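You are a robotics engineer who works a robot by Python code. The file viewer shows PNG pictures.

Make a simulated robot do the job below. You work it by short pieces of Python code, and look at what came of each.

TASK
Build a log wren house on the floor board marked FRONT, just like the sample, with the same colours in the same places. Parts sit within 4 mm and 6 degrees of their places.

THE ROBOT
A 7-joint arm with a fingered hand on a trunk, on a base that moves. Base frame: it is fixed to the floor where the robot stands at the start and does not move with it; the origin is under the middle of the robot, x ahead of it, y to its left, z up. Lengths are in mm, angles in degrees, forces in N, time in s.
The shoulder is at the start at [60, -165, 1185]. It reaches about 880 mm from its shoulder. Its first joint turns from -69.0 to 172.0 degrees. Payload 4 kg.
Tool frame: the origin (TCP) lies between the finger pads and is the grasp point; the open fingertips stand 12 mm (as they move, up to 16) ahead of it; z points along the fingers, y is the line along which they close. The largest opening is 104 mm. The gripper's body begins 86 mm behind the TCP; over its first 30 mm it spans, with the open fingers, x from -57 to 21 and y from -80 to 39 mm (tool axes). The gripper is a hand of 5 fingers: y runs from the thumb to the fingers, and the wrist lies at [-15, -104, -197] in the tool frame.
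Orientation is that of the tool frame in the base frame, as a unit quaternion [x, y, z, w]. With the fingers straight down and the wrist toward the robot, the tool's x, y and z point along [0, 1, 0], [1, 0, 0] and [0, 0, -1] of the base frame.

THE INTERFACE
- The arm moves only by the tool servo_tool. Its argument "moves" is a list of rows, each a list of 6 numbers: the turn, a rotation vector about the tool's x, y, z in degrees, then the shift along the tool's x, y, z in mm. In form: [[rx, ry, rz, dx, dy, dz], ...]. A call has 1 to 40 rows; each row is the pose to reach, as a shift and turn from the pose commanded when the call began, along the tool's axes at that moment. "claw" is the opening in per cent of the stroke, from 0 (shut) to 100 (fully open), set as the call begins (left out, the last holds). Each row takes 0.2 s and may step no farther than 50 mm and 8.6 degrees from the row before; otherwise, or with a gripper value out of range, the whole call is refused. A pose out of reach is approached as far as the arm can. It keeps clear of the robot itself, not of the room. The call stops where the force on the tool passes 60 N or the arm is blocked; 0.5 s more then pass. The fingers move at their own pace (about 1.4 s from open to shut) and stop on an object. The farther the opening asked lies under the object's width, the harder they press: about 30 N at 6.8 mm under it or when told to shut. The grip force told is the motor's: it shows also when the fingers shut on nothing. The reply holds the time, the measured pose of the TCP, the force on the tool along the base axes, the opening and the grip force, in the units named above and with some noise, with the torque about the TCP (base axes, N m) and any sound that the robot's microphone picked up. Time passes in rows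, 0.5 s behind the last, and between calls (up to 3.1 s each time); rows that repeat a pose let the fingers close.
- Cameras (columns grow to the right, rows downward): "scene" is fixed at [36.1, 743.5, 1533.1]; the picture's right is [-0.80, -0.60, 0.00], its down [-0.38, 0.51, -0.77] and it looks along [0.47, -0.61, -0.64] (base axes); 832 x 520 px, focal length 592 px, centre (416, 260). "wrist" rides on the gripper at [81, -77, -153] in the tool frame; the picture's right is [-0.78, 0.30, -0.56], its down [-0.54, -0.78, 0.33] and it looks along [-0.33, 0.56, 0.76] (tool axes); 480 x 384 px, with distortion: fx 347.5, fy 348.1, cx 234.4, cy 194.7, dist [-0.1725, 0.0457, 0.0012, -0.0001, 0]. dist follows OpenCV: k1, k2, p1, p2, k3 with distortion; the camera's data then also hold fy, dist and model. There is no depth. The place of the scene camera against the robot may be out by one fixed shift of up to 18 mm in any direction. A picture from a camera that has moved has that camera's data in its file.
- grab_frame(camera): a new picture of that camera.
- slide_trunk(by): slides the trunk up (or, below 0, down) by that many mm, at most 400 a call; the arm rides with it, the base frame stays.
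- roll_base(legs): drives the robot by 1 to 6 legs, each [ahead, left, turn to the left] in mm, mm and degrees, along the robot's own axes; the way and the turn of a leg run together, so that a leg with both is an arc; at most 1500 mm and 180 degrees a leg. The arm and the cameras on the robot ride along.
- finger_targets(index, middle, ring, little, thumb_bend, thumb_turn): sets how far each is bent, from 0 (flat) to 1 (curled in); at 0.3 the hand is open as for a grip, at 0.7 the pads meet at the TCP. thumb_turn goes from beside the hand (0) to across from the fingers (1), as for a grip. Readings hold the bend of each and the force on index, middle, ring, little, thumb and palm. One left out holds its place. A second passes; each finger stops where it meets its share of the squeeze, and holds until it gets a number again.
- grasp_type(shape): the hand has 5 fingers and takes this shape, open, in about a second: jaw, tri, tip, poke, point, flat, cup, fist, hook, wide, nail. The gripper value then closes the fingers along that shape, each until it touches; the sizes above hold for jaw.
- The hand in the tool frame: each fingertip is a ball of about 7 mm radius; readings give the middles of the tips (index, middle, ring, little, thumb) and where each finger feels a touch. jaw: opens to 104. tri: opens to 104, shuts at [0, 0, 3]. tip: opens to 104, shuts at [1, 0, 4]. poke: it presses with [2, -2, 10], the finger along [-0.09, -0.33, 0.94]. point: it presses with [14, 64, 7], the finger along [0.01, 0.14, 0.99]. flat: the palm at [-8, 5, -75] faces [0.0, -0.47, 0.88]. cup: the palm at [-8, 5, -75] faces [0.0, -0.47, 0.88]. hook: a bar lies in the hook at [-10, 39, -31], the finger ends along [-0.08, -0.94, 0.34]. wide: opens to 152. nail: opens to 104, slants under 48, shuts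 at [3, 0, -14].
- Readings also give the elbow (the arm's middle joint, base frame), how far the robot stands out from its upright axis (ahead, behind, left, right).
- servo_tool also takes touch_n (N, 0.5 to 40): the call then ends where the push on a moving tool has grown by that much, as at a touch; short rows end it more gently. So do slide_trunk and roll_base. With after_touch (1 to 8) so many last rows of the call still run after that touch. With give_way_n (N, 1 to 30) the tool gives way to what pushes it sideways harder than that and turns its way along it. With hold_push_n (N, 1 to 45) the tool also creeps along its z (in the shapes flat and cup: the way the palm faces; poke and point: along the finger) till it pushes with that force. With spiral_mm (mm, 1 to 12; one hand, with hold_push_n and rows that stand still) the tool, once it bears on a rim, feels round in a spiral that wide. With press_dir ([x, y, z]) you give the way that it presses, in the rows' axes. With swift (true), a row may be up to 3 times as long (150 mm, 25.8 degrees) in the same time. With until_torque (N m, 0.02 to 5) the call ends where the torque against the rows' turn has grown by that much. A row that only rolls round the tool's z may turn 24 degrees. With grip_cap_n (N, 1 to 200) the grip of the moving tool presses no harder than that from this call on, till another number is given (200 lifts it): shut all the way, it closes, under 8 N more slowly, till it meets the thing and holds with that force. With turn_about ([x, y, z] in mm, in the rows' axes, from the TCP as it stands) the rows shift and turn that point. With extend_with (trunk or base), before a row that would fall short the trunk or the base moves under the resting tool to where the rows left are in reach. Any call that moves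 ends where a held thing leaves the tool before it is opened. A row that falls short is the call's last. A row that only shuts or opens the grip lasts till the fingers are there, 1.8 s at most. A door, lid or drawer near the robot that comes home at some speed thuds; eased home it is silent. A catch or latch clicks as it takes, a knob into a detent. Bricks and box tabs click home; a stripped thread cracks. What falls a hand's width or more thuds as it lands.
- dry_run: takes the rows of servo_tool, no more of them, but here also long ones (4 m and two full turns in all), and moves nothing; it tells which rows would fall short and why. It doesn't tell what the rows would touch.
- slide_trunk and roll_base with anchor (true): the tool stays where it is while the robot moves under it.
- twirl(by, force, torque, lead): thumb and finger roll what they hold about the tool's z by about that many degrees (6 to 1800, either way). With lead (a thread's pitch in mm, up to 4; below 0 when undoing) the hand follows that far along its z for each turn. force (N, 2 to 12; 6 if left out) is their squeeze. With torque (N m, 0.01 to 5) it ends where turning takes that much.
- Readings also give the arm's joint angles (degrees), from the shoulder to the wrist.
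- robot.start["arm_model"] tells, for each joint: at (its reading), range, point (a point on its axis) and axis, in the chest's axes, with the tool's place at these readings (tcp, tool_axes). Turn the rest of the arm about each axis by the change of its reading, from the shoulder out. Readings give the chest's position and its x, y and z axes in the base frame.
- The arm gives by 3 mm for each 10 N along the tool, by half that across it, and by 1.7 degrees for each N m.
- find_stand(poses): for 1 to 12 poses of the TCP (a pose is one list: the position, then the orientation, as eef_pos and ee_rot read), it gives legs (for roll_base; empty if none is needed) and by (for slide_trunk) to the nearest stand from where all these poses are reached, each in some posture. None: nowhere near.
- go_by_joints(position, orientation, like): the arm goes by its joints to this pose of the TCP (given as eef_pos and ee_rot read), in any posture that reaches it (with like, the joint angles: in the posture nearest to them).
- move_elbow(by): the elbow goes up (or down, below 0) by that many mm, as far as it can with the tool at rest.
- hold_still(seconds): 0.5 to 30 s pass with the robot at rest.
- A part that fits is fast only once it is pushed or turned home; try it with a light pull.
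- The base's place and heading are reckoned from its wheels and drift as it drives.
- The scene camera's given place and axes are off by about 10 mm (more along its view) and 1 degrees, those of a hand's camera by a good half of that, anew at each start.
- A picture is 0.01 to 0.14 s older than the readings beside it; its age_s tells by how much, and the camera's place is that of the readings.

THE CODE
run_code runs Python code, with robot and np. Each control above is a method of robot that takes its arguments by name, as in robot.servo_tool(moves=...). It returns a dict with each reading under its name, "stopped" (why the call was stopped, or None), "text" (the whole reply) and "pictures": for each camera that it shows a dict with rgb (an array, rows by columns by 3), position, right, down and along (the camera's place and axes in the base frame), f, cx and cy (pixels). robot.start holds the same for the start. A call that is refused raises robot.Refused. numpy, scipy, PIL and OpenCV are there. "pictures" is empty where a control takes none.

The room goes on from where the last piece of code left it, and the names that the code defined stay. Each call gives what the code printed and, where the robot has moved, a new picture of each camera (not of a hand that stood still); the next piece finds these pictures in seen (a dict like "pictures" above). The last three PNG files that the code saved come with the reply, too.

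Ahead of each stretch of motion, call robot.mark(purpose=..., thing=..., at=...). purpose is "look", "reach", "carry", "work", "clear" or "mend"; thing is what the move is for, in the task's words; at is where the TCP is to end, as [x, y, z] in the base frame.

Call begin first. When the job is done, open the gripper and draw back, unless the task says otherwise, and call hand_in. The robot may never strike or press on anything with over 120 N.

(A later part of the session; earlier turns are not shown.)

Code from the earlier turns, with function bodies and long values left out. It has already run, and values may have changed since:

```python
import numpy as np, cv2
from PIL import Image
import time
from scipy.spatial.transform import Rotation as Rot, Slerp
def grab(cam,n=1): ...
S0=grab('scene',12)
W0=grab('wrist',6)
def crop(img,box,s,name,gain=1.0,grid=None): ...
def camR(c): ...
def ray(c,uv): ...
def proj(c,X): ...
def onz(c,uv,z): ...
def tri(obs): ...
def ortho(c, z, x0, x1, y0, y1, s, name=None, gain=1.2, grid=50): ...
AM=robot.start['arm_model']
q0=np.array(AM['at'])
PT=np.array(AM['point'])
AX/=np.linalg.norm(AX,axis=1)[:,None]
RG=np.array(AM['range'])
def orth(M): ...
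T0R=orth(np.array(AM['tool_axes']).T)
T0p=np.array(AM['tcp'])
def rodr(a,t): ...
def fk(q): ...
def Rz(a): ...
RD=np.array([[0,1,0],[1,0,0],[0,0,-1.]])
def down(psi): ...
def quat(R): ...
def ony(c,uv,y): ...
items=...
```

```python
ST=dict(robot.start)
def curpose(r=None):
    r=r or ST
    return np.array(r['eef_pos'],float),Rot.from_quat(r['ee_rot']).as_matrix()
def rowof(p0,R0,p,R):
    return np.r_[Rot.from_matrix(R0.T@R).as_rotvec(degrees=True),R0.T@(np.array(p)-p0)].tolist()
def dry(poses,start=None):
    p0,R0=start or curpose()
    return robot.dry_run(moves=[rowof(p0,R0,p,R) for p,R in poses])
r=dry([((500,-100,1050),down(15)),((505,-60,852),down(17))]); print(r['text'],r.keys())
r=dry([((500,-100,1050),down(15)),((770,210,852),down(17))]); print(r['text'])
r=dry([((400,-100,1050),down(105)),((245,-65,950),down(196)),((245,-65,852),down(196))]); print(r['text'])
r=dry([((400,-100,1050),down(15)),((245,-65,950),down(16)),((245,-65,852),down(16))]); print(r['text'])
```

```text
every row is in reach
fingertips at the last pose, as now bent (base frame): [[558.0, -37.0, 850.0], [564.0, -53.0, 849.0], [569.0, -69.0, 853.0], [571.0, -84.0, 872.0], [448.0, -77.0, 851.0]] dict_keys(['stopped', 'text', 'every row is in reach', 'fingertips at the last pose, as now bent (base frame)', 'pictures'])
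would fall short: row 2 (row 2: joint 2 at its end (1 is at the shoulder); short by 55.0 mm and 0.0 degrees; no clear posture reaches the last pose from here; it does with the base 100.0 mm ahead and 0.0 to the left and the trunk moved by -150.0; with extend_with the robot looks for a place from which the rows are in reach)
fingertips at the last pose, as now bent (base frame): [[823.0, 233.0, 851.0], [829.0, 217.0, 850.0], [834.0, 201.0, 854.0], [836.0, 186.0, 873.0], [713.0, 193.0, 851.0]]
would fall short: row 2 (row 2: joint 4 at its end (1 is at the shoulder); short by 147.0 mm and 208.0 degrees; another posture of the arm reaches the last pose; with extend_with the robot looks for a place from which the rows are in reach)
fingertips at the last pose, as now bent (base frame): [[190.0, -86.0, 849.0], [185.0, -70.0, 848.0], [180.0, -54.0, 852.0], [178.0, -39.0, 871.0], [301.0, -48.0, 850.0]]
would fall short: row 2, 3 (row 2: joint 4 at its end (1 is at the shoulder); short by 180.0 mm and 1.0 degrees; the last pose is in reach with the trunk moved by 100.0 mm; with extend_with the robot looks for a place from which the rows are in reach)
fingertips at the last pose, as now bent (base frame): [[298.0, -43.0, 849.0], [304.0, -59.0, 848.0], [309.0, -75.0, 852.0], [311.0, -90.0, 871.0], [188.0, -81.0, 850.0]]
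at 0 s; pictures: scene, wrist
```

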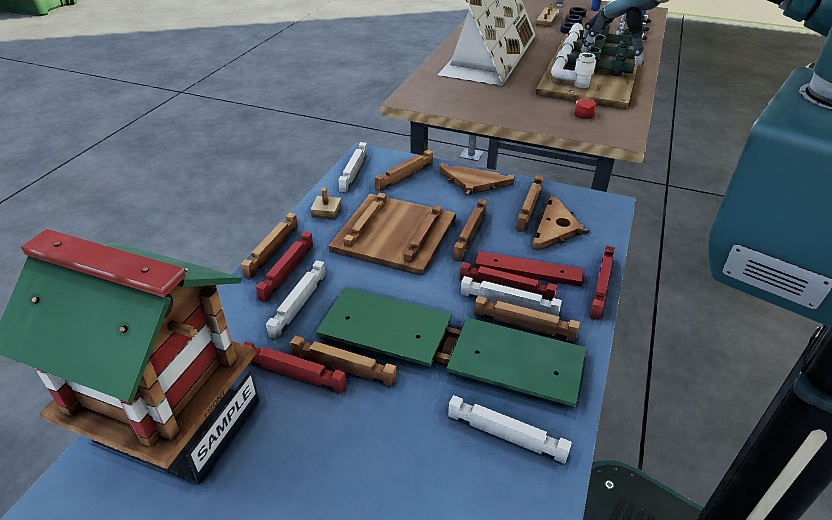

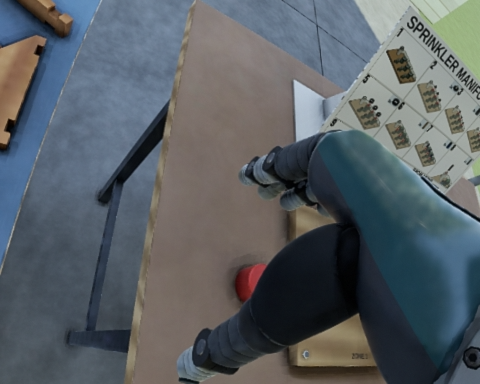

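```python
def ik(p,R,qi,it=60,wc=0.0,qref=None):
    q=np.array(qi,float)
    mid=RG.mean(1); hw=(RG[:,1]-RG[:,0])/2
    for k in range(it):
        pp,RR,pts,axs=fk(q)
        e=np.r_[(p-pp)/300,Rot.from_matrix(R@RR.T).as_rotvec()]
        J=np.vstack([np.cross(axs,pp-pts).T/300,axs.T])
        Ji=J.T@np.linalg.inv(J@J.T+1e-3*np.eye(6))
        dq=Ji@e
        if wc and k<it-10:
            g=-((q-mid)/hw)**5; dq+=wc*(np.eye(7)-Ji@J)@g
        m=np.abs(dq).max()
        if m>0.3:dq*=0.3/m
        q=np.clip(q+np.degrees(dq),RG[:,0],RG[:,1])
        if not wc and np.abs(e).max()<1e-4:break
    pp,RR,pts,_=fk(q)
    return q,np.linalg.norm(p-pp)+300*Rot.from_matrix(R@RR.T).magnitude(),pts
TH=15.5; U=Rz(TH)[:,0]; V=Rz(TH)[:,1]; Z=np.array([0,0,1.])
def Rx(a): return Rot.from_euler('x',a,degrees=True).as_matrix()
def Ry(a): return Rot.from_euler('y',a,degrees=True).as_matrix()
def frame(y,z): 
    y=np.array(y,float);z=np.array(z,float);return np.array([np.cross(y,z),y,z]).T
HC=np.array([615,50,0.]); s45=np.sqrt(.5)
poses={k:(np.array([x,y,850.]),down(a)) for k,(x,y,a) in items.items()}
poses['R2f']=(np.array([245,-65,850.]),down(196))
poses.update(left=(HC+58*V+865*Z,down(105)),right=(HC-58*V+865*Z,down(105)),back=(HC+58*U+875*Z,down(15)),front=(HC-58*U+875*Z,down(15)),
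 gabB=(HC+58*U+1020*Z,frame(-V,s45*(U-Z))),gabF=(HC-58*U+1020*Z,frame(-V,s45*(U-Z))),
 pickF=(np.array([340,-160,845.]),frame(V,s45*(U-Z))),pickB=(np.array([590,-175,845.]),frame(-U,s45*(-V-Z))),
 roofL=(HC+45*V+990*Z,down(105)@Rx(40)),roofR=(HC-45*V+990*Z,down(105)@Rx(-40)),
 bo1=(np.array([470,250,870.]),down(105)),bo2=(np.array([260,190,870.]),down(105)),perch=(np.array([770,65,880.]),down(30)))
print(poses['roofL'][1][:,2])
def tochest(p,R,st):
    x,y,h,dz=st; Rb=Rz(h); return Rb.T@(p-np.array([x,y,1186+dz])),Rb.T@R
def evalst(st,keys=None):
    out={}
    for k,(p,R) in poses.items():
        if keys and k not in keys: continue
        pc,Rc=tochest(p,R,st); best=None
        for qi in (q0,[40,60,-30,90,60,-50,60],[40,60,-30,90,60,-50,-90]):
            q,e,pts=ik(pc,Rc,qi,35,0.3); m=np.min(np.minimum(q-RG[:,0],RG[:,1]-q))
            sc=m-5*max(e-1,0)
            if best is None or sc>best[0]: best=(sc,q,e,pts)
        out[k]=best
    return out
t=time.time()
for st in [(0,0,45,0),(-20,70,35,0)]:
    print(st)
    for k,(sc,q,e,pts) in evalst(st).items(): print('  ',k,round(sc),q.round(),round(e,1),pts[3].round(),round(np.linalg.norm(pts[5]-pts[1])))
print(time.time()-t)
```

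```text
[ 0.17 -0.62 -0.77]
(0, 0, 45, 0)
   W1 49 [ 52.  74. -64.  51.  94. -39.  -8.] 0.0 [ 152. -482.  -60.] 613
   B1 53 [ 49.  94. -77.  87.  55. -42.  71.] 0.0 [  59. -501.    7.] 507
   B2 58 [ 63.  48. -67.  61.  46. -57.  49.] 0.0 [ 279. -400.  -99.] 588
   R1 51 [ 62.  50. -69.  76.  41. -64.  62.] 0.0 [ 268. -408. -102.] 543
   W2 42 [ 62.  46. -72.  85.  36. -73.  74.] 0.0 [ 284. -390. -109.] 513
   B3 9 [-32.  29.  38. 135.  30. -80.  23.] 0.0 [ -82. -336. -255.] 292
   B4 13 [-36.   9.  68. 131.  50. -81. -12.] 0.0 [-130. -234. -273.] 309
   R2 -722 [-66. -10.  11. 144.  -4. -48.  21.] 145.4 [-240. -104. -154.] 243
   R3 57 [ 62.  34. -65.  67.  88. -58. -38.] 0.0 [ 320. -338. -125.] 572
   B5 55 [ 59.  45. -68.  89.  84. -54. -26.] 0.0 [ 279. -390. -121.] 500
   W3 14 [ 31.  33. -56. 130.  40. -76.  12.] 0.0 [ 219. -333. -245.] 318
   B6 2 [ -5.  86. -30. 142.  61. -36.  -3.] 0.0 [  73. -498.  -36.] 251
   W4 7 [ -2. 100. -38. 137.  79. -20. -20.] 0.0 [  76. -497.   47.] 277
   R4 10 [ 10. 103. -52. 134. 102. -18. -45.] 0.0 [  60. -494.   66.] 297
   R2f -45 [   1.   92.  -42.  144.   96.  -71. -105.] 10.0 [  73. -500.    3.] 243
   left 50 [ 50.  75. -62.  86. 114. -58. -62.] 0.0 [ 148. -483.  -60.] 509
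   right 42 [  7.  74.  -9.  79. 110. -73. -75.] 0.0 [  89. -486.  -93.] 533
   back 42 [ 30.  76. -40. 102.  44. -63.  61.] 0.0 [ 120. -487.  -73.] 445
   front 18 [-14.  53.  13. 126.  29. -84.  50.] 0.0 [  30. -435. -198.] 334
   gabB 8 [  28.   14.    9.  113.  -42. -107.   96.] 0.0 [ 232. -245. -280.] 398
   gabF -1 [  18.    7.    7.  135.  -52. -115.   88.] 1.3 [ 180. -206. -314.] 288
   pickF 4 [  67.  143. -142.  132.   21.   26.  -42.] 0.0 [-191. -374.   90.] 307
   pickB 14 [  48.   -1.   71.   76. -101. -101.  151.] 0.0 [ 317. -174. -221.] 544
   roofL 20 [ 91.  62. -88.  89.  89. -95. -34.] 0.0 [ 234. -452.    7.] 500
   roofR 21 [  7.  57.  25.  70. 124. -94. -77.] 0.0 [  97. -449. -175.] 564
   bo1 40 [ 35.  51. -37. 104.  77. -68. -27.] 0.0 [ 200. -418. -172.] 438
   bo2 2 [ 19.  54. -43. 142.  50. -69.   7.] 0.0 [ 141. -427. -194.] 251
   perch 69 [ 58.  72. -67.  75.  69. -46.  24.] 0.0 [ 170. -477.  -57.] 548
(-20, 70, 35, 0)
   W1 22 [ 62.  55. -54.  24.  91. -48. -32.] 0.0 [ 251. -428.  -85.] 653
   B1 67 [ 22.  79. -33.  75.  56. -48.  47.] 0.0 [ 103. -492.  -64.] 548
   B2 53 [ 65.  40. -67.  55.  49. -54.  39.] 0.0 [ 309. -366. -104.] 603
   R1 54 [ 63.  44. -69.  73.  42. -61.  54.] 0.0 [ 290. -384. -109.] 554
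   W2 45 [ 63.  42. -72.  85.  37. -70.  67.] 0.0 [ 298. -373. -115.] 515
   B3 17 [-30.  38.  34. 127.  38. -74.  19.] 0.0 [ -55. -381. -233.] 331
   B4 23 [  49.  123. -101.  121.   18.  -10.   80.] 0.0 [ -72. -456.  108.] 359
   R2 -988 [-66. -23.  41. 144.  41. -59. -20.] 198.6 [-226.  -40. -143.] 243
   R3 53 [ 63.  30. -65.  67.  90. -62. -45.] 0.0 [ 332. -316. -129.] 572
   B5 56 [ 59.  42. -69.  88.  88. -57. -34.] 0.0 [ 291. -374. -127.] 501
   W3 10 [ 30.  37. -58. 134.  45. -74.   5.] 0.0 [ 208. -351. -239.] 297
   B6 5 [ -1.  89. -33. 139.  80. -34. -27.] 0.0 [  75. -500.  -14.] 272
   W4 12 [  4.  98. -41. 132. 103. -28. -51.] 0.0 [  71. -499.   35.] 306
   R4 17 [ 14. 100. -50. 127. 116. -30. -66.] 0.0 [  60. -497.   47.] 330
   R2f 4 [   1.   96.  -40.  140.   98.  -76. -120.] 0.0 [  73. -499.   25.] 262
   left 47 [ 53.  65. -59.  78. 111. -68. -69.] 0.0 [ 190. -462.  -85.] 537
   right 40 [ 50.  72. -58.  67. 119. -75. -86.] 0.0 [ 158. -479.  -67.] 571
   back 48 [ 38.  69. -44.  96.  47. -61.  48.] 0.0 [ 154. -472.  -97.] 471
   front 23 [ -7.  57.   6. 121.  35. -76.  43.] 0.0 [  57. -448. -180.] 362
   gabB 7 [  30.   23.   -1.  110.  -28. -108.  103.] 0.0 [ 231. -293. -261.] 410
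   gabF -20 [  17.   15.    4.  134.  -38. -115.   92.] 5.1 [ 176. -251. -306.] 296
   pickF 21 [  15.  116. -109.  123.   59.   54.  -68.] 0.0 [  18. -473.  129.] 352
   pickB 15 [  49.    1.   64.   67.  -97. -100.  152.] 0.0 [ 319. -185. -217.] 572
   roofL 21 [ 92.  57. -90.  85.  89. -94. -42.] 0.0 [ 263. -433.   10.] 515
   roofR 19 [ 34.  65. -19.  53. 141. -96. -90.] 0.0 [ 157. -467. -109.] 608
   bo1 42 [ 39.  49. -41. 102.  82. -70. -36.] 0.0 [ 217. -409. -169.] 448
   bo2 1 [ 17.  59. -41. 143.  59. -65.  -5.] 0.0 [ 129. -445. -172.] 249
   perch 63 [ 62.  61. -64.  65.  73. -48.   8.] 0.0 [ 220. -450.  -75.] 578
1.2435376644134521
at 0 s; pictures: none, as the robot has not moved
```

```python
def optB(h,n,t):
    t=np.radians(t); z=-(n*np.cos(t)+h*np.sin(t)); x=h*np.cos(t)-n*np.sin(t); return np.array([x,np.cross(z,x),z]).T
poses.update(pickB=(np.array([590,-175,845.]),optB(V,Z,45)),pickF=(np.array([340,-160,845.]),optB(-U,Z,45)))
for t_ in (30,45):
    poses['gabF%d'%t_]=(HC-58*U+1020*Z,optB(Z,-U,t_)); poses['gabB%d'%t_]=(HC+58*U+1020*Z,optB(Z,-U,t_))
poses['perchin']=(HC-95*U+965*Z,frame(V,U)); poses['perchin2']=(HC-95*U+965*Z,frame(Z,U)); poses['perchin3']=(HC-95*U+965*Z,down(105))
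for k in('gabF','gabB'): poses.pop(k,None)
for st in [(0,0,45,0),(0,0,45,80),(-15,50,45,60),(-25,90,50,60),(-15,50,35,0),(-15,50,35,120),(20,80,16,0),(20,80,16,120),(40,50,25,60)]:
    o=evalst(st); sh=np.array(st[:2])+Rz(st[2])[:2,:2]@[60,-165]
    print(st,'edge dist',round(178.5-np.array(st[:2])@Rz(16.6)[:2,0]),'shoulder uv',(Rz(-TH)[:2,:2]@sh).round(),' '.join('%s:%d'%(k,v[0]) for k,v in o.items() if v[0]<30))
```

```text
(0, 0, 45, 0) edge dist 178 shoulder uv [ 133. -114.] B3:9 B4:12 R2:-722 W3:14 B6:1 W4:6 R4:10 R2f:-44 front:17 pickF:3 pickB:22 roofL:19 roofR:20 bo2:1 gabF30:5 gabB30:26 gabF45:-1 gabB45:7 perchin:10 perchin2:26
(0, 0, 45, 80) edge dist 178 shoulder uv [ 133. -114.] B3:18 B4:21 R2:-229 W3:22 B6:11 W4:15 R4:19 R2f:9 front:24 pickF:-5 roofL:26 roofR:20 bo2:10 gabF30:11 gabB30:27 gabF45:12 gabB45:18 perchin:22
(-15, 50, 45, 60) edge dist 179 shoulder uv [132. -62.] W1:24 B3:20 B4:26 R2:-249 W3:14 B6:9 W4:15 R4:19 R2f:7 front:24 pickF:-49 roofL:24 roofR:14 bo2:4 gabF30:7 gabB30:28 gabF45:9 gabB45:12 perchin:23
(-25, 90, 50, 60) edge dist 177 shoulder uv [143.  -9.] W1:-41 B3:24 B4:12 R2:0 W3:8 B6:10 W4:17 R4:22 R2f:9 front:25 pickF:-129 roofL:25 roofR:7 bo2:1 gabF30:5 gabB30:25 gabF45:6 gabB45:10 perchin:28 perchin2:23
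(-15, 50, 35, 0) edge dist 179 shoulder uv [111. -83.] B3:15 B4:19 R2:-1022 W3:12 B6:5 W4:11 R4:15 R2f:3 front:22 pickF:17 pickB:27 roofL:21 roofR:22 bo2:2 gabF30:7 gabB30:27 gabF45:7 gabB45:8 perchin:15 perchin2:29
(-15, 50, 35, 120) edge dist 179 shoulder uv [111. -83.] W1:-190 B3:29 R2:4 W3:26 B6:20 W4:25 R4:29 R2f:18 roofL:29 roofR:17 bo2:16 gabF30:18 gabB30:28 gabF45:18 gabB45:24
(20, 80, 16, 0) edge dist 136 shoulder uv [102. -93.] W1:27 B3:15 B4:18 R2:-1125 W3:14 B6:6 W4:12 R4:16 R2f:3 front:23 pickF:16 pickB:28 roofL:23 roofR:18 bo2:4 gabF30:9 gabB30:23 gabF45:12 gabB45:12 perchin:15 perchin2:29
(20, 80, 16, 120) edge dist 136 shoulder uv [102. -93.] W1:-149 B2:25 B3:29 R2:4 R3:23 W3:28 B6:21 W4:26 R2f:19 roofL:29 roofR:15 bo2:18 gabF30:19 gabB30:29 gabF45:19 gabB45:24
(40, 50, 25, 60) edge dist 126 shoulder uv [ 138. -115.] B3:15 B4:18 R2:-424 W3:19 B6:7 W4:12 R4:15 R2f:5 front:21 pickF:20 pickB:28 roofL:26 roofR:27 bo2:7 gabF30:9 gabB30:23 gabF45:10 gabB45:18 perchin:18
at 0 s; pictures: none, as the robot has not moved
```

```python
def emu(p,R,st):
    pc,Rc=tochest(np.array(p,float),R,st); return pc+[0,0,1186],Rc
def dryseq(seq,start=None):
    # unwrapped rotation vectors so long turns go the intended way
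    p0,R0=start or curpose(); rows=[];prev=np.zeros(3)
    for p,R in seq:
        r=np.array(rowof(p0,R0,p,R)); a=np.linalg.norm(r[:3])
        if a>90:
            alt=r[:3]*(a-360)/a
            if np.linalg.norm(alt-prev)<np.linalg.norm(r[:3]-prev): r[:3]=alt
        prev=r[:3].copy(); rows.append(r.tolist())
    return robot.dry_run(moves=rows)
for st in [(0,0,40,80)]:
  for k,(p,R) in poses.items():
    seq=[emu([560,0,1080],down(60),st)]
    if k in('R2f',): seq.append(emu([400,-50,1000],down(130),st))
    if k.startswith('gab'): seq=[emu([560,0,1080],down(0),st)]
    seq+= [emu(p+[0,0,80],R,st),emu(p,R,st)]
    print(k,dryseq(seq)['text'].split('\n')[0][:230])
```

```text
W1 every row is in reach
B1 every row is in reach
B2 every row is in reach
R1 every row is in reach
W2 every row is in reach
B3 every row is in reach
B4 every row is in reach
R2 would fall short: row 2, 3 (row 2: joint 4 at its end (1 is at the shoulder); short by 239.0 mm and 30.0 degrees; the last pose is in reach with the trunk moved by 50.0 mm; with extend_with the robot looks for a place from which t
R3 every row is in reach
B5 every row is in reach
W3 every row is in reach
B6 every row is in reach
W4 every row is in reach
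R4 every row is in reach
R2f every row is in reach
left every row is in reach
right every row is in reach
back every row is in reach
front every row is in reach
pickF every row is in reach
pickB every row is in reach
roofL every row is in reach
roofR would fall short: row 2, 3 (row 2: joint 5 at its end (1 is at the shoulder); short by 15.0 mm and 14.0 degrees; another posture of the arm reaches the last pose; with extend_with the robot looks for a place from which the rows ar
bo1 every row is in reach
bo2 every row is in reach
perch every row is in reach
gabF30 would fall short: row 2, 3 (row 2: joint 4, 6, 7 at its end (1 is at the shoulder); short by 9.0 mm and 21.0 degrees; another posture of the arm reaches the last pose; with extend_with the robot looks for a place from which the ro
gabB30 every row is in reach
gabF45 would fall short: row 2, 3 (row 2: joint 6, 7 at its end (1 is at the shoulder); short by 7.0 mm and 16.0 degrees; another posture of the arm reaches the last pose; with extend_with the robot looks for a place from which the rows 
gabB45 every row is in reach
perchin every row is in reach
perchin2 every row is in reach
perchin3 every row is in reach
at 0 s; pictures: scene, wrist
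```

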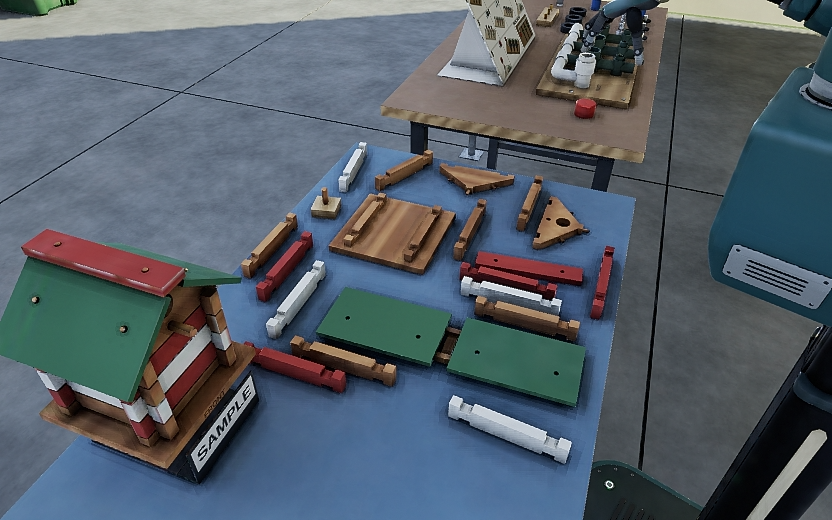

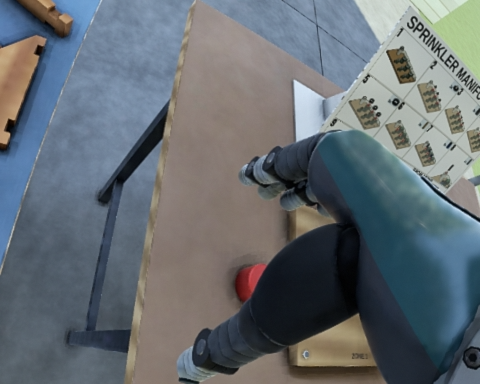

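```python
LOG=[]
def upd(r):
    global ST
    ST={k:v for k,v in r.items() if k!='pictures'}; LOG.append(ST); return r
def show(r=None,keys=('eef_pos','ft_force','moment','finger_gap','finger_force','finger forces','joint angles','stopped')):
    r=r or ST
    print({k:r.get(k) for k in keys})
robot.mark(purpose='reach',thing='brown log',at=[655,-54,1151])
r=upd(robot.slide_trunk(by=80)); show()
r=upd(robot.roll_base(legs=[[0,0,40]])); print(r['text'])
```

```text
{'eef_pos': [467.1, -464.3, 1151.2], 'ft_force': [0.5, -0.6, 0.8], 'moment': [0.0, -0.01, 0.03], 'finger_gap': 103.8, 'finger_force': 0.1, 'finger forces': [0.1, 0.0, 0.0, 0.0, 0.0, 0.1], 'joint angles': [73.7, 94.9, -60.1, 103.7, 88.2, -66.5, 10.2], 'stopped': None}
clock: 3.9
eef_pos: [655.6, -61.6, 1151.6]
ee_rot: [0.427, 0.904, -0.001, -0.002]
ft_force: [-0.5, 0.4, -0.2]
moment: [0.0, 0.0, 0.01]
finger_gap: 103.8
finger_force: 0.1
shape: jaw
bend: [0.3, 0.3, 0.3, 0.3, 0.3, 0.97]
finger forces: [0.1, 0.0, 0.0, 0.0, 0.0, 0.0]
fingertips: [[6.1, 58.0, 3.2], [-11.2, 59.1, 3.8], [-29.0, 58.3, 0.0], [-42.4, 56.8, -18.5], [-0.1, -59.5, 1.9]]
joint angles: [73.7, 95.0, -60.1, 103.7, 88.3, -66.4, 10.1]
elbow: [360.4, -357.0, 1277.2]
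trunk travel left (down, up): [-761.0, 149.0]
robot x, y, heading: [0.4, 2.6, 39.4]
stands out: [543.0, 240.0, 240.0, 568.0]
chest position: [4.2, -3.0, 1265.2]
chest axes: [[0.7721, 0.6355, -0.0009], [-0.6355, 0.7721, 0.0043], [0.0035, -0.0028, 1.0]]
at 4 s; pictures: scene, wrist
```

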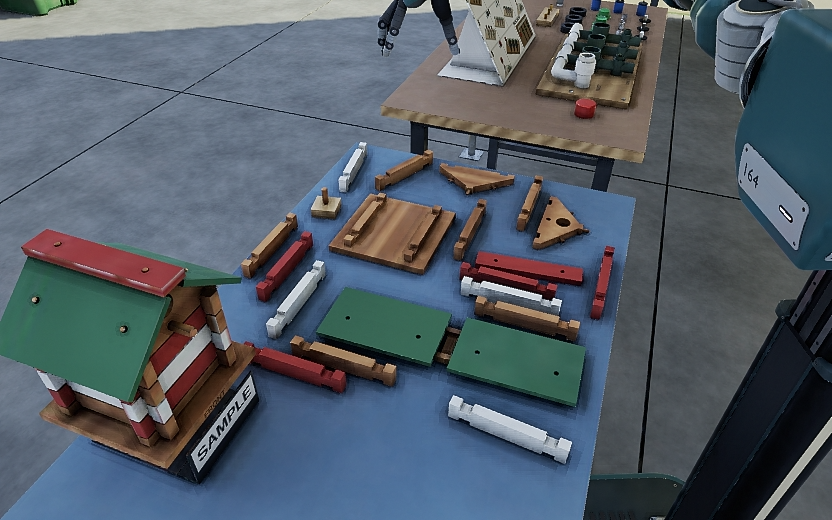

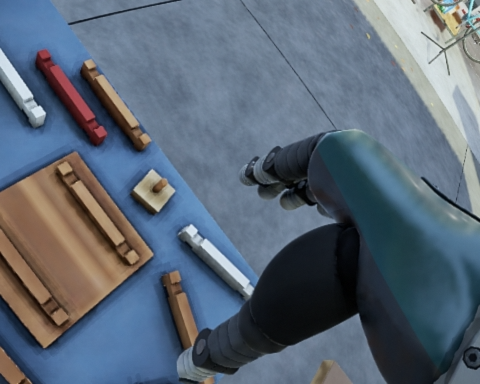

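```python
def grab(cam,n=4):
    ps=[robot.grab_frame(camera=cam)['pictures'][cam] for i in range(n)]
    q=dict(ps[-1]); q['rgb']=np.mean([p['rgb'] for p in ps],0).round().astype(np.uint8)
    q['position']=np.mean([p['position'] for p in ps],0); M=orth(np.mean([camR(p) for p in ps],0)); q['right'],q['down'],q['along']=M
    q['sd']=np.std([p['position'] for p in ps],0); q['st']=dict(ST); q['cam']=cam
    return q
W1=grab('wrist',8); S1=grab('scene',8)
print(W1['position'],W1['sd'],camR(W1),seen['wrist']['position'])
p,R=curpose(); print(R.T@(W1['position']-p), camR(W1)@R)
p,R=curpose(robot.start); print(R.T@(W0['position']-p), camR(W0)@R)
crop(W1['rgb'],(0,40,270,384),4,'a.png',1.3,20)
ortho(W1,848,480,850,-200,330,2.5,'b.png');
```

```text
[ 545.3  -47.9 1304.5] [0. 0. 0.] [[ 0.72 -0.41  0.56]
 [-0.26 -0.91 -0.33]
 [ 0.64  0.1  -0.76]] [ 545.3  -47.9 1304.5]
[  81.06  -77.03 -152.41] [[-0.77  0.3  -0.56]
 [-0.54 -0.77  0.33]
 [-0.33  0.56  0.76]]
[  80.7   -77.03 -151.98] [[-0.78  0.29 -0.56]
 [-0.53 -0.78  0.33]
 [-0.33  0.56  0.76]]
at 4 s; pictures: a.png, b.png
```

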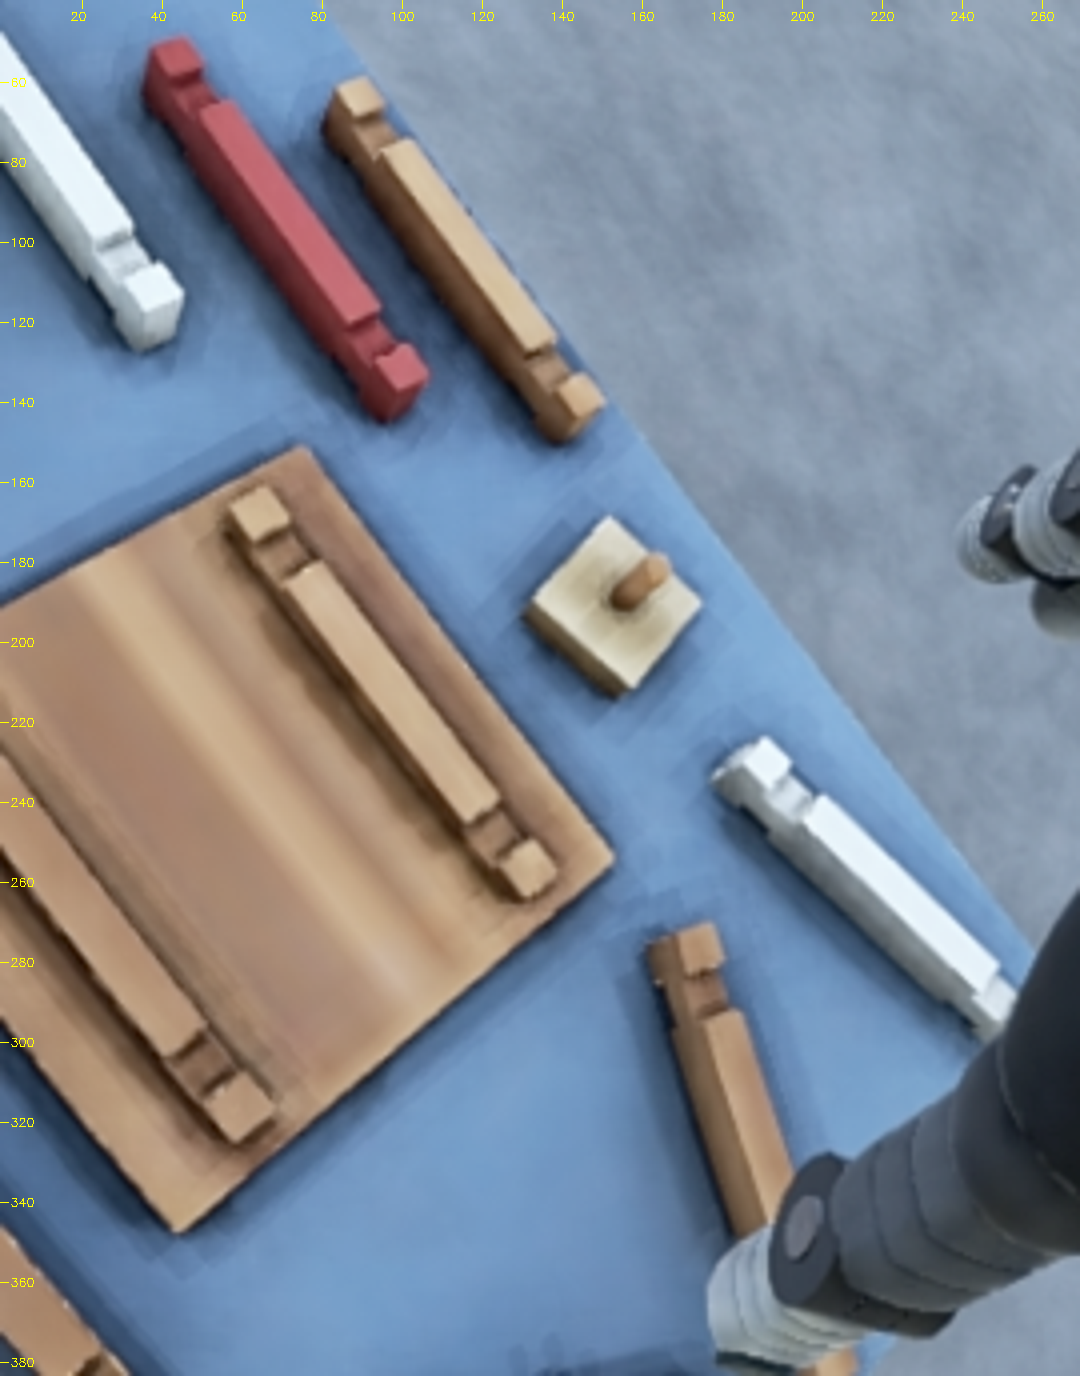

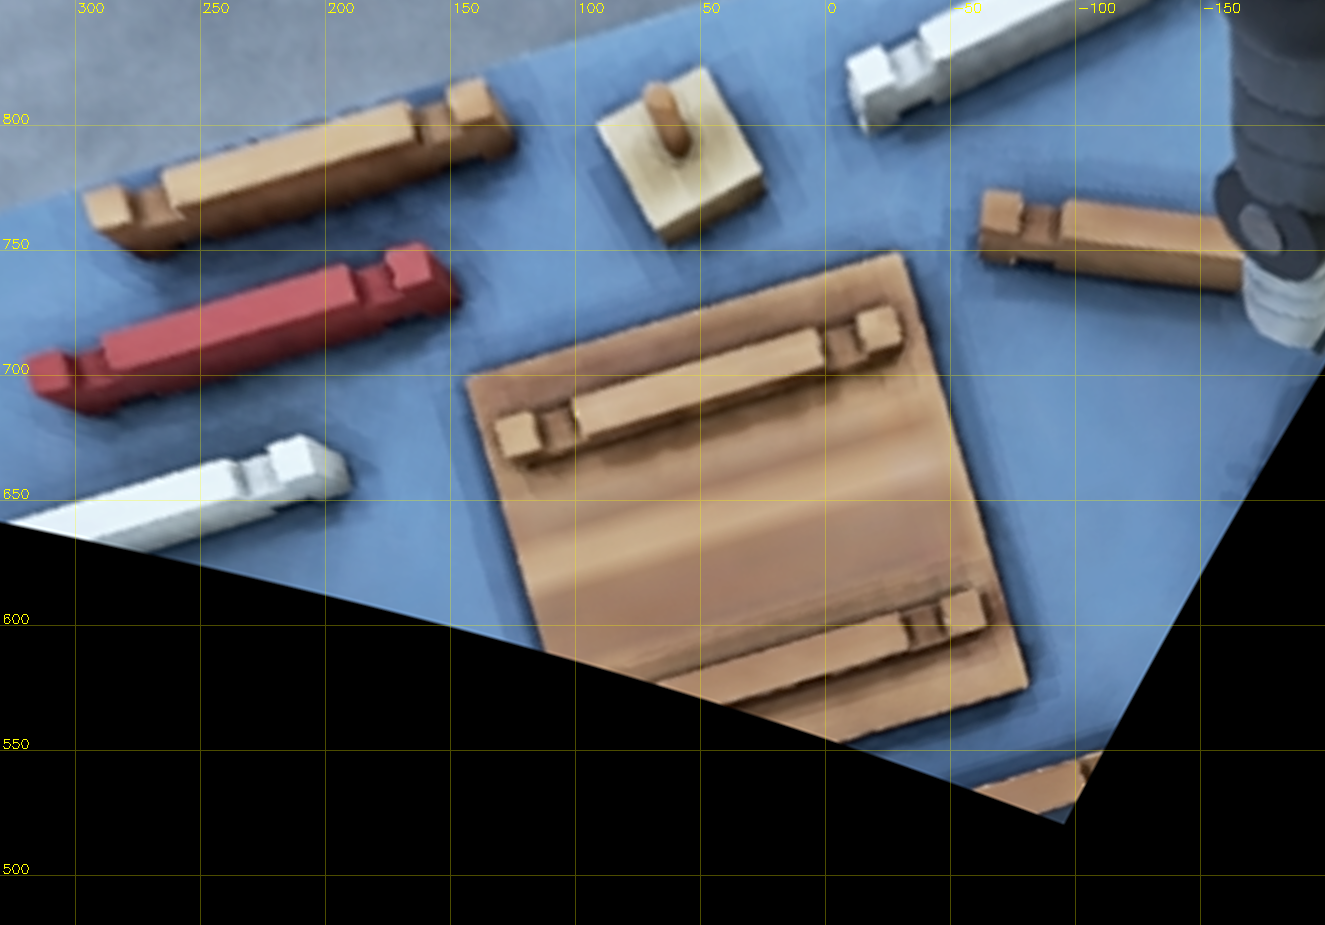

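```python
from scipy.interpolate import BSpline
def plan(wps,v=44,w=8.0,acc=0.34,start=None,vend=None):
    """wps: control points (p,R); rounded corners; returns list of absolute poses, one per row"""
    p0,R0=start or curpose()
    C=[np.r_[p0,0,0,0]];prev=np.zeros(3)
    for p,R in wps:
        if R is None: rv=prev.copy()
        else:
            rv=Rot.from_matrix(R@R0.T).as_rotvec(degrees=True); a=np.linalg.norm(rv)
            if a>90:
                alt=rv*(a-360)/a
                if np.linalg.norm(alt-prev)<np.linalg.norm(rv-prev): rv=alt
        prev=rv; C.append(np.r_[p,rv])
    C=np.array(C,float); k=min(2,len(C)-1)
    kn=np.r_[np.zeros(k),np.linspace(0,1,len(C)-k+1),np.ones(k)]
    s=np.linspace(0,1,600); X=BSpline(kn,C,k)(s)
    Rs=Rot.from_rotvec(X[:,3:],degrees=True)
    dl=np.linalg.norm(np.diff(X[:,:3],axis=0),axis=1)/v; da=np.degrees((Rs[1:]*Rs[:-1].inv()).magnitude())/w
    L=np.r_[0,np.cumsum(np.maximum(dl,da)+1e-9)]; tot=L[-1]
    n=1
    while True:
        st=np.minimum(1,acc*np.minimum(np.arange(n)+1,n-np.arange(n)-0.3))
        if st.sum()>=tot: break
        n+=1
    ls=np.cumsum(st)/st.sum()*tot
    Xi=np.array([np.interp(ls,L,X[:,j]) for j in range(6)]).T
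    return [(x[:3],Rot.from_rotvec(x[3:],degrees=True).as_matrix()@R0) for x in Xi]
def runp(seq,check=True,**kw):
    p0,R0=curpose()
    rows=[rowof(p0,R0,p,R) for p,R in seq]
    if check:
        t=dryseq(seq)['text'].split('\n')[0]
        if not t.startswith('every'): raise Exception(t)
    return upd(robot.servo_tool(moves=rows,**kw))
def go(wps,v=44,w=8.0,acc=0.34,check=True,hold=0,**kw):
    seq=plan(wps,v,w,acc); seq+= [seq[-1]]*hold
    assert len(seq)<=40,len(seq)
    r=runp(seq,check,**kw)
    p,R=curpose(); print('rows',len(seq),'err',(p-seq[-1][0]).round(1),Rot.from_matrix(R@seq[-1][1].T).as_rotvec(degrees=True).round(2),'F',ST['ft_force'],'gap',ST['finger_gap'],'stopped',ST['stopped'])
    return r
robot.mark(purpose='reach',thing='brown log',at=[512,-68,1000])
r=upd(robot.grasp_type(shape='tri')); print(r['fingertips'])
r=go([((512,-68,1000),down(17))],claw=42); print(r['text'])
W2=grab('wrist',6); S2=grab('scene',6)
crop(W2['rgb'],(0,0,480,384),3,'a.png',1.2,20)
```

```text
[[8.1, 58.3, 2.5], [-9.1, 59.0, 3.9], [-24.8, -6.1, -53.5], [-37.2, -8.9, -57.0], [-0.2, -60.1, 2.8]]
rows 7 err [-2.1  2.6  0.5] [ 0.09 -0.07 -0.01] F [0.3, 0.1, 0.1] gap 43.9 stopped None
clock: 7.4
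eef_pos: [509.9, -65.4, 1000.5]
ee_rot: [0.595, 0.804, 0.001, 0.0]
ft_force: [0.3, 0.1, 0.1]
moment: [0.01, 0.03, 0.04]
finger_gap: 43.9
finger_force: 0.0
shape: tri
bend: [0.53, 0.53, 0.95, 0.96, 0.53, 1.0]
finger forces: [0.0, 0.0, 0.0, 0.0, 0.0, 0.0]
fingertips: [[9.6, 28.6, 3.9], [-9.5, 29.1, 4.1], [-25.3, -6.9, -54.7], [-36.2, -7.7, -62.4], [0.9, -30.0, 2.7]]
joint angles: [63.4, 107.5, -84.3, 139.1, 42.0, -54.9, 73.9]
elbow: [303.7, -390.3, 1304.9]
joints allow a turn about the tool's z of: [100.0, -30.0]
trunk travel left (down, up): [-761.0, 149.0]
robot x, y, heading: [0.4, 2.6, 39.4]
stands out: [411.0, 240.0, 240.0, 567.0]
chest position: [3.2, -3.2, 1264.6]
chest axes: [[0.7719, 0.6357, -0.0005], [-0.6357, 0.7719, 0.0038], [0.0028, -0.0026, 1.0]]
at 7 s; pictures: scene, wrist, a.png
```

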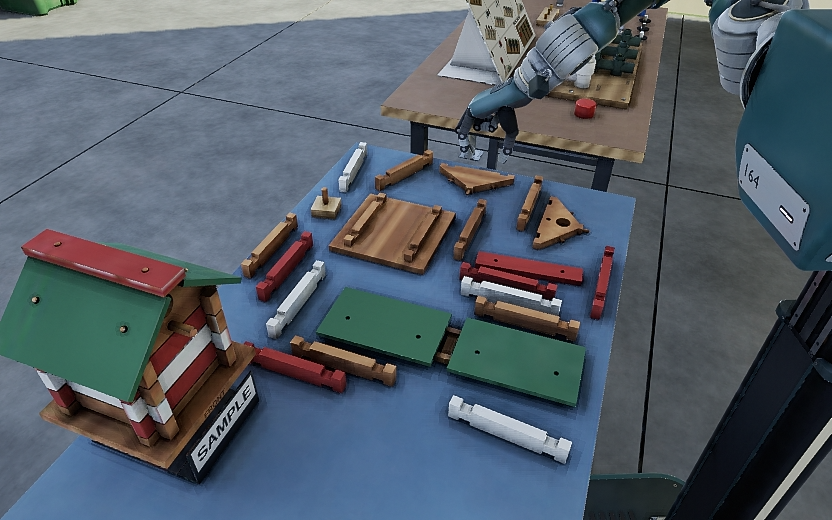

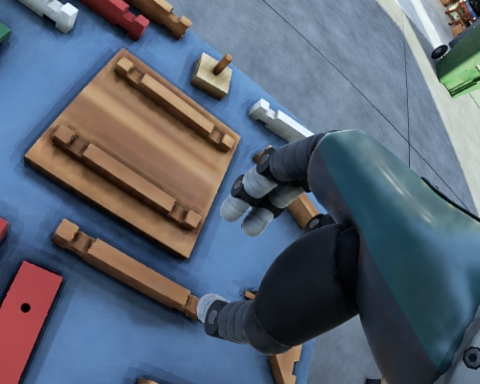

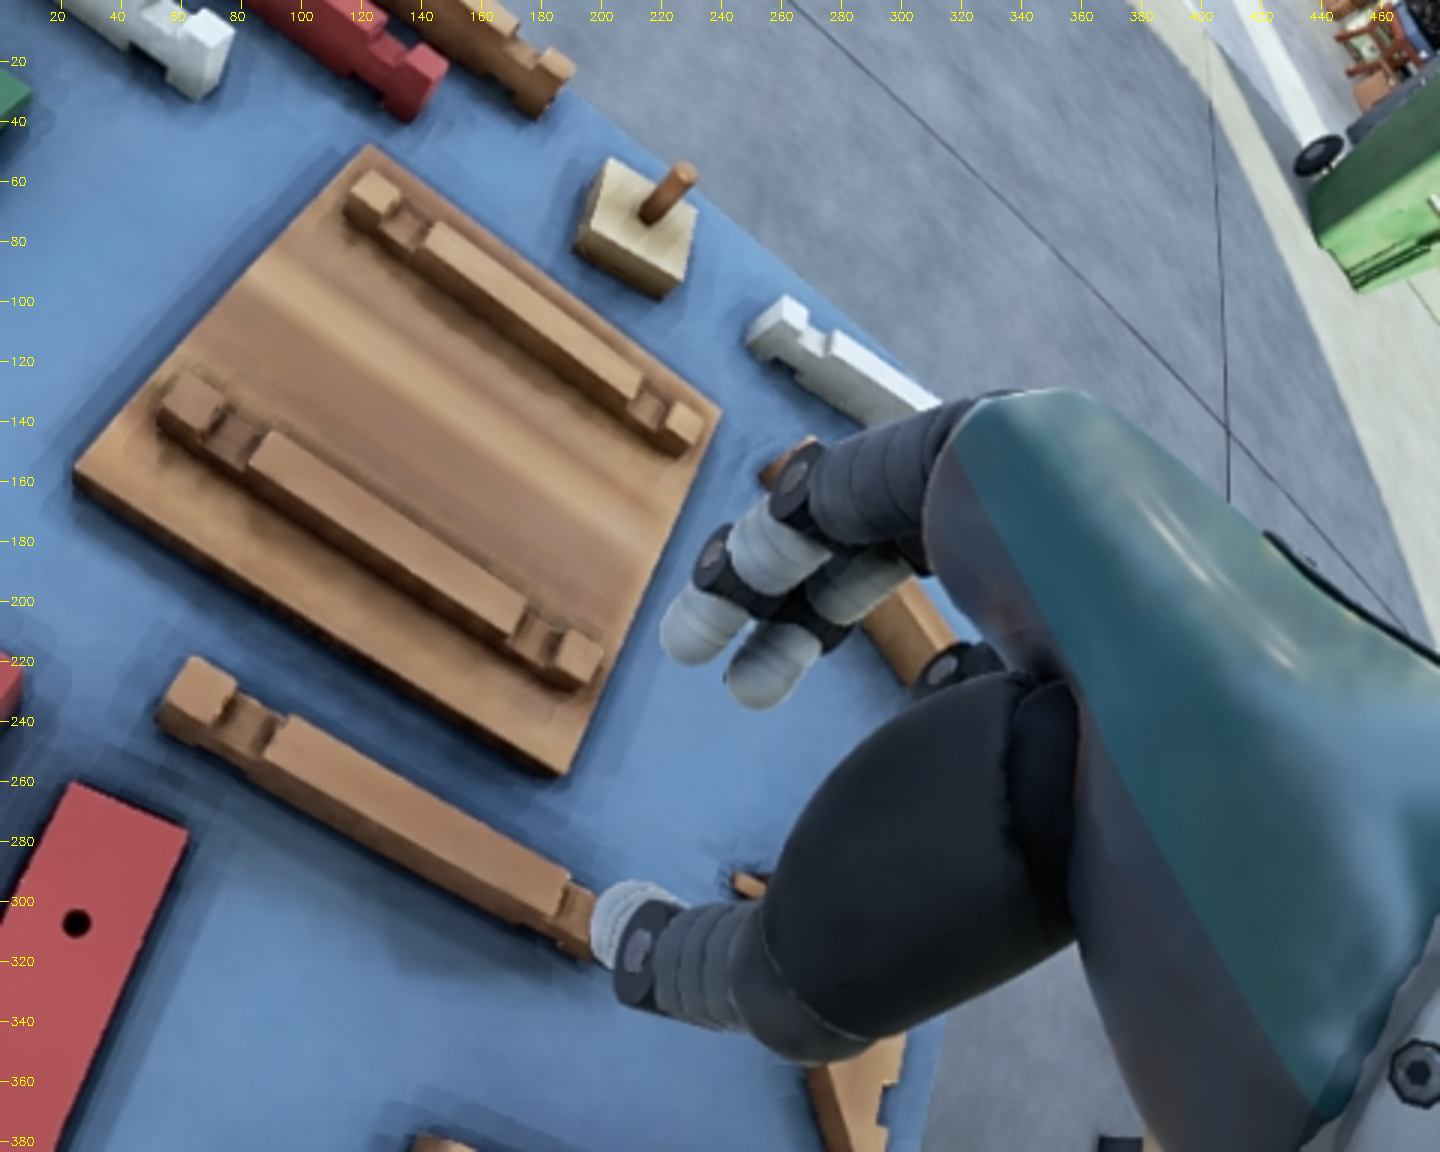

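```python
crop(W2['rgb'],(15,145,205,270),8,'a.png',2.2,20)
crop(S2['rgb'],(400,200,470,285),14,'b.png',2.0,20)
crop(S2['rgb'],(160,340,270,480),9,'c.png',1.6,20)
```

```text
at 7 s; pictures: a.png, b.png, c.png
```

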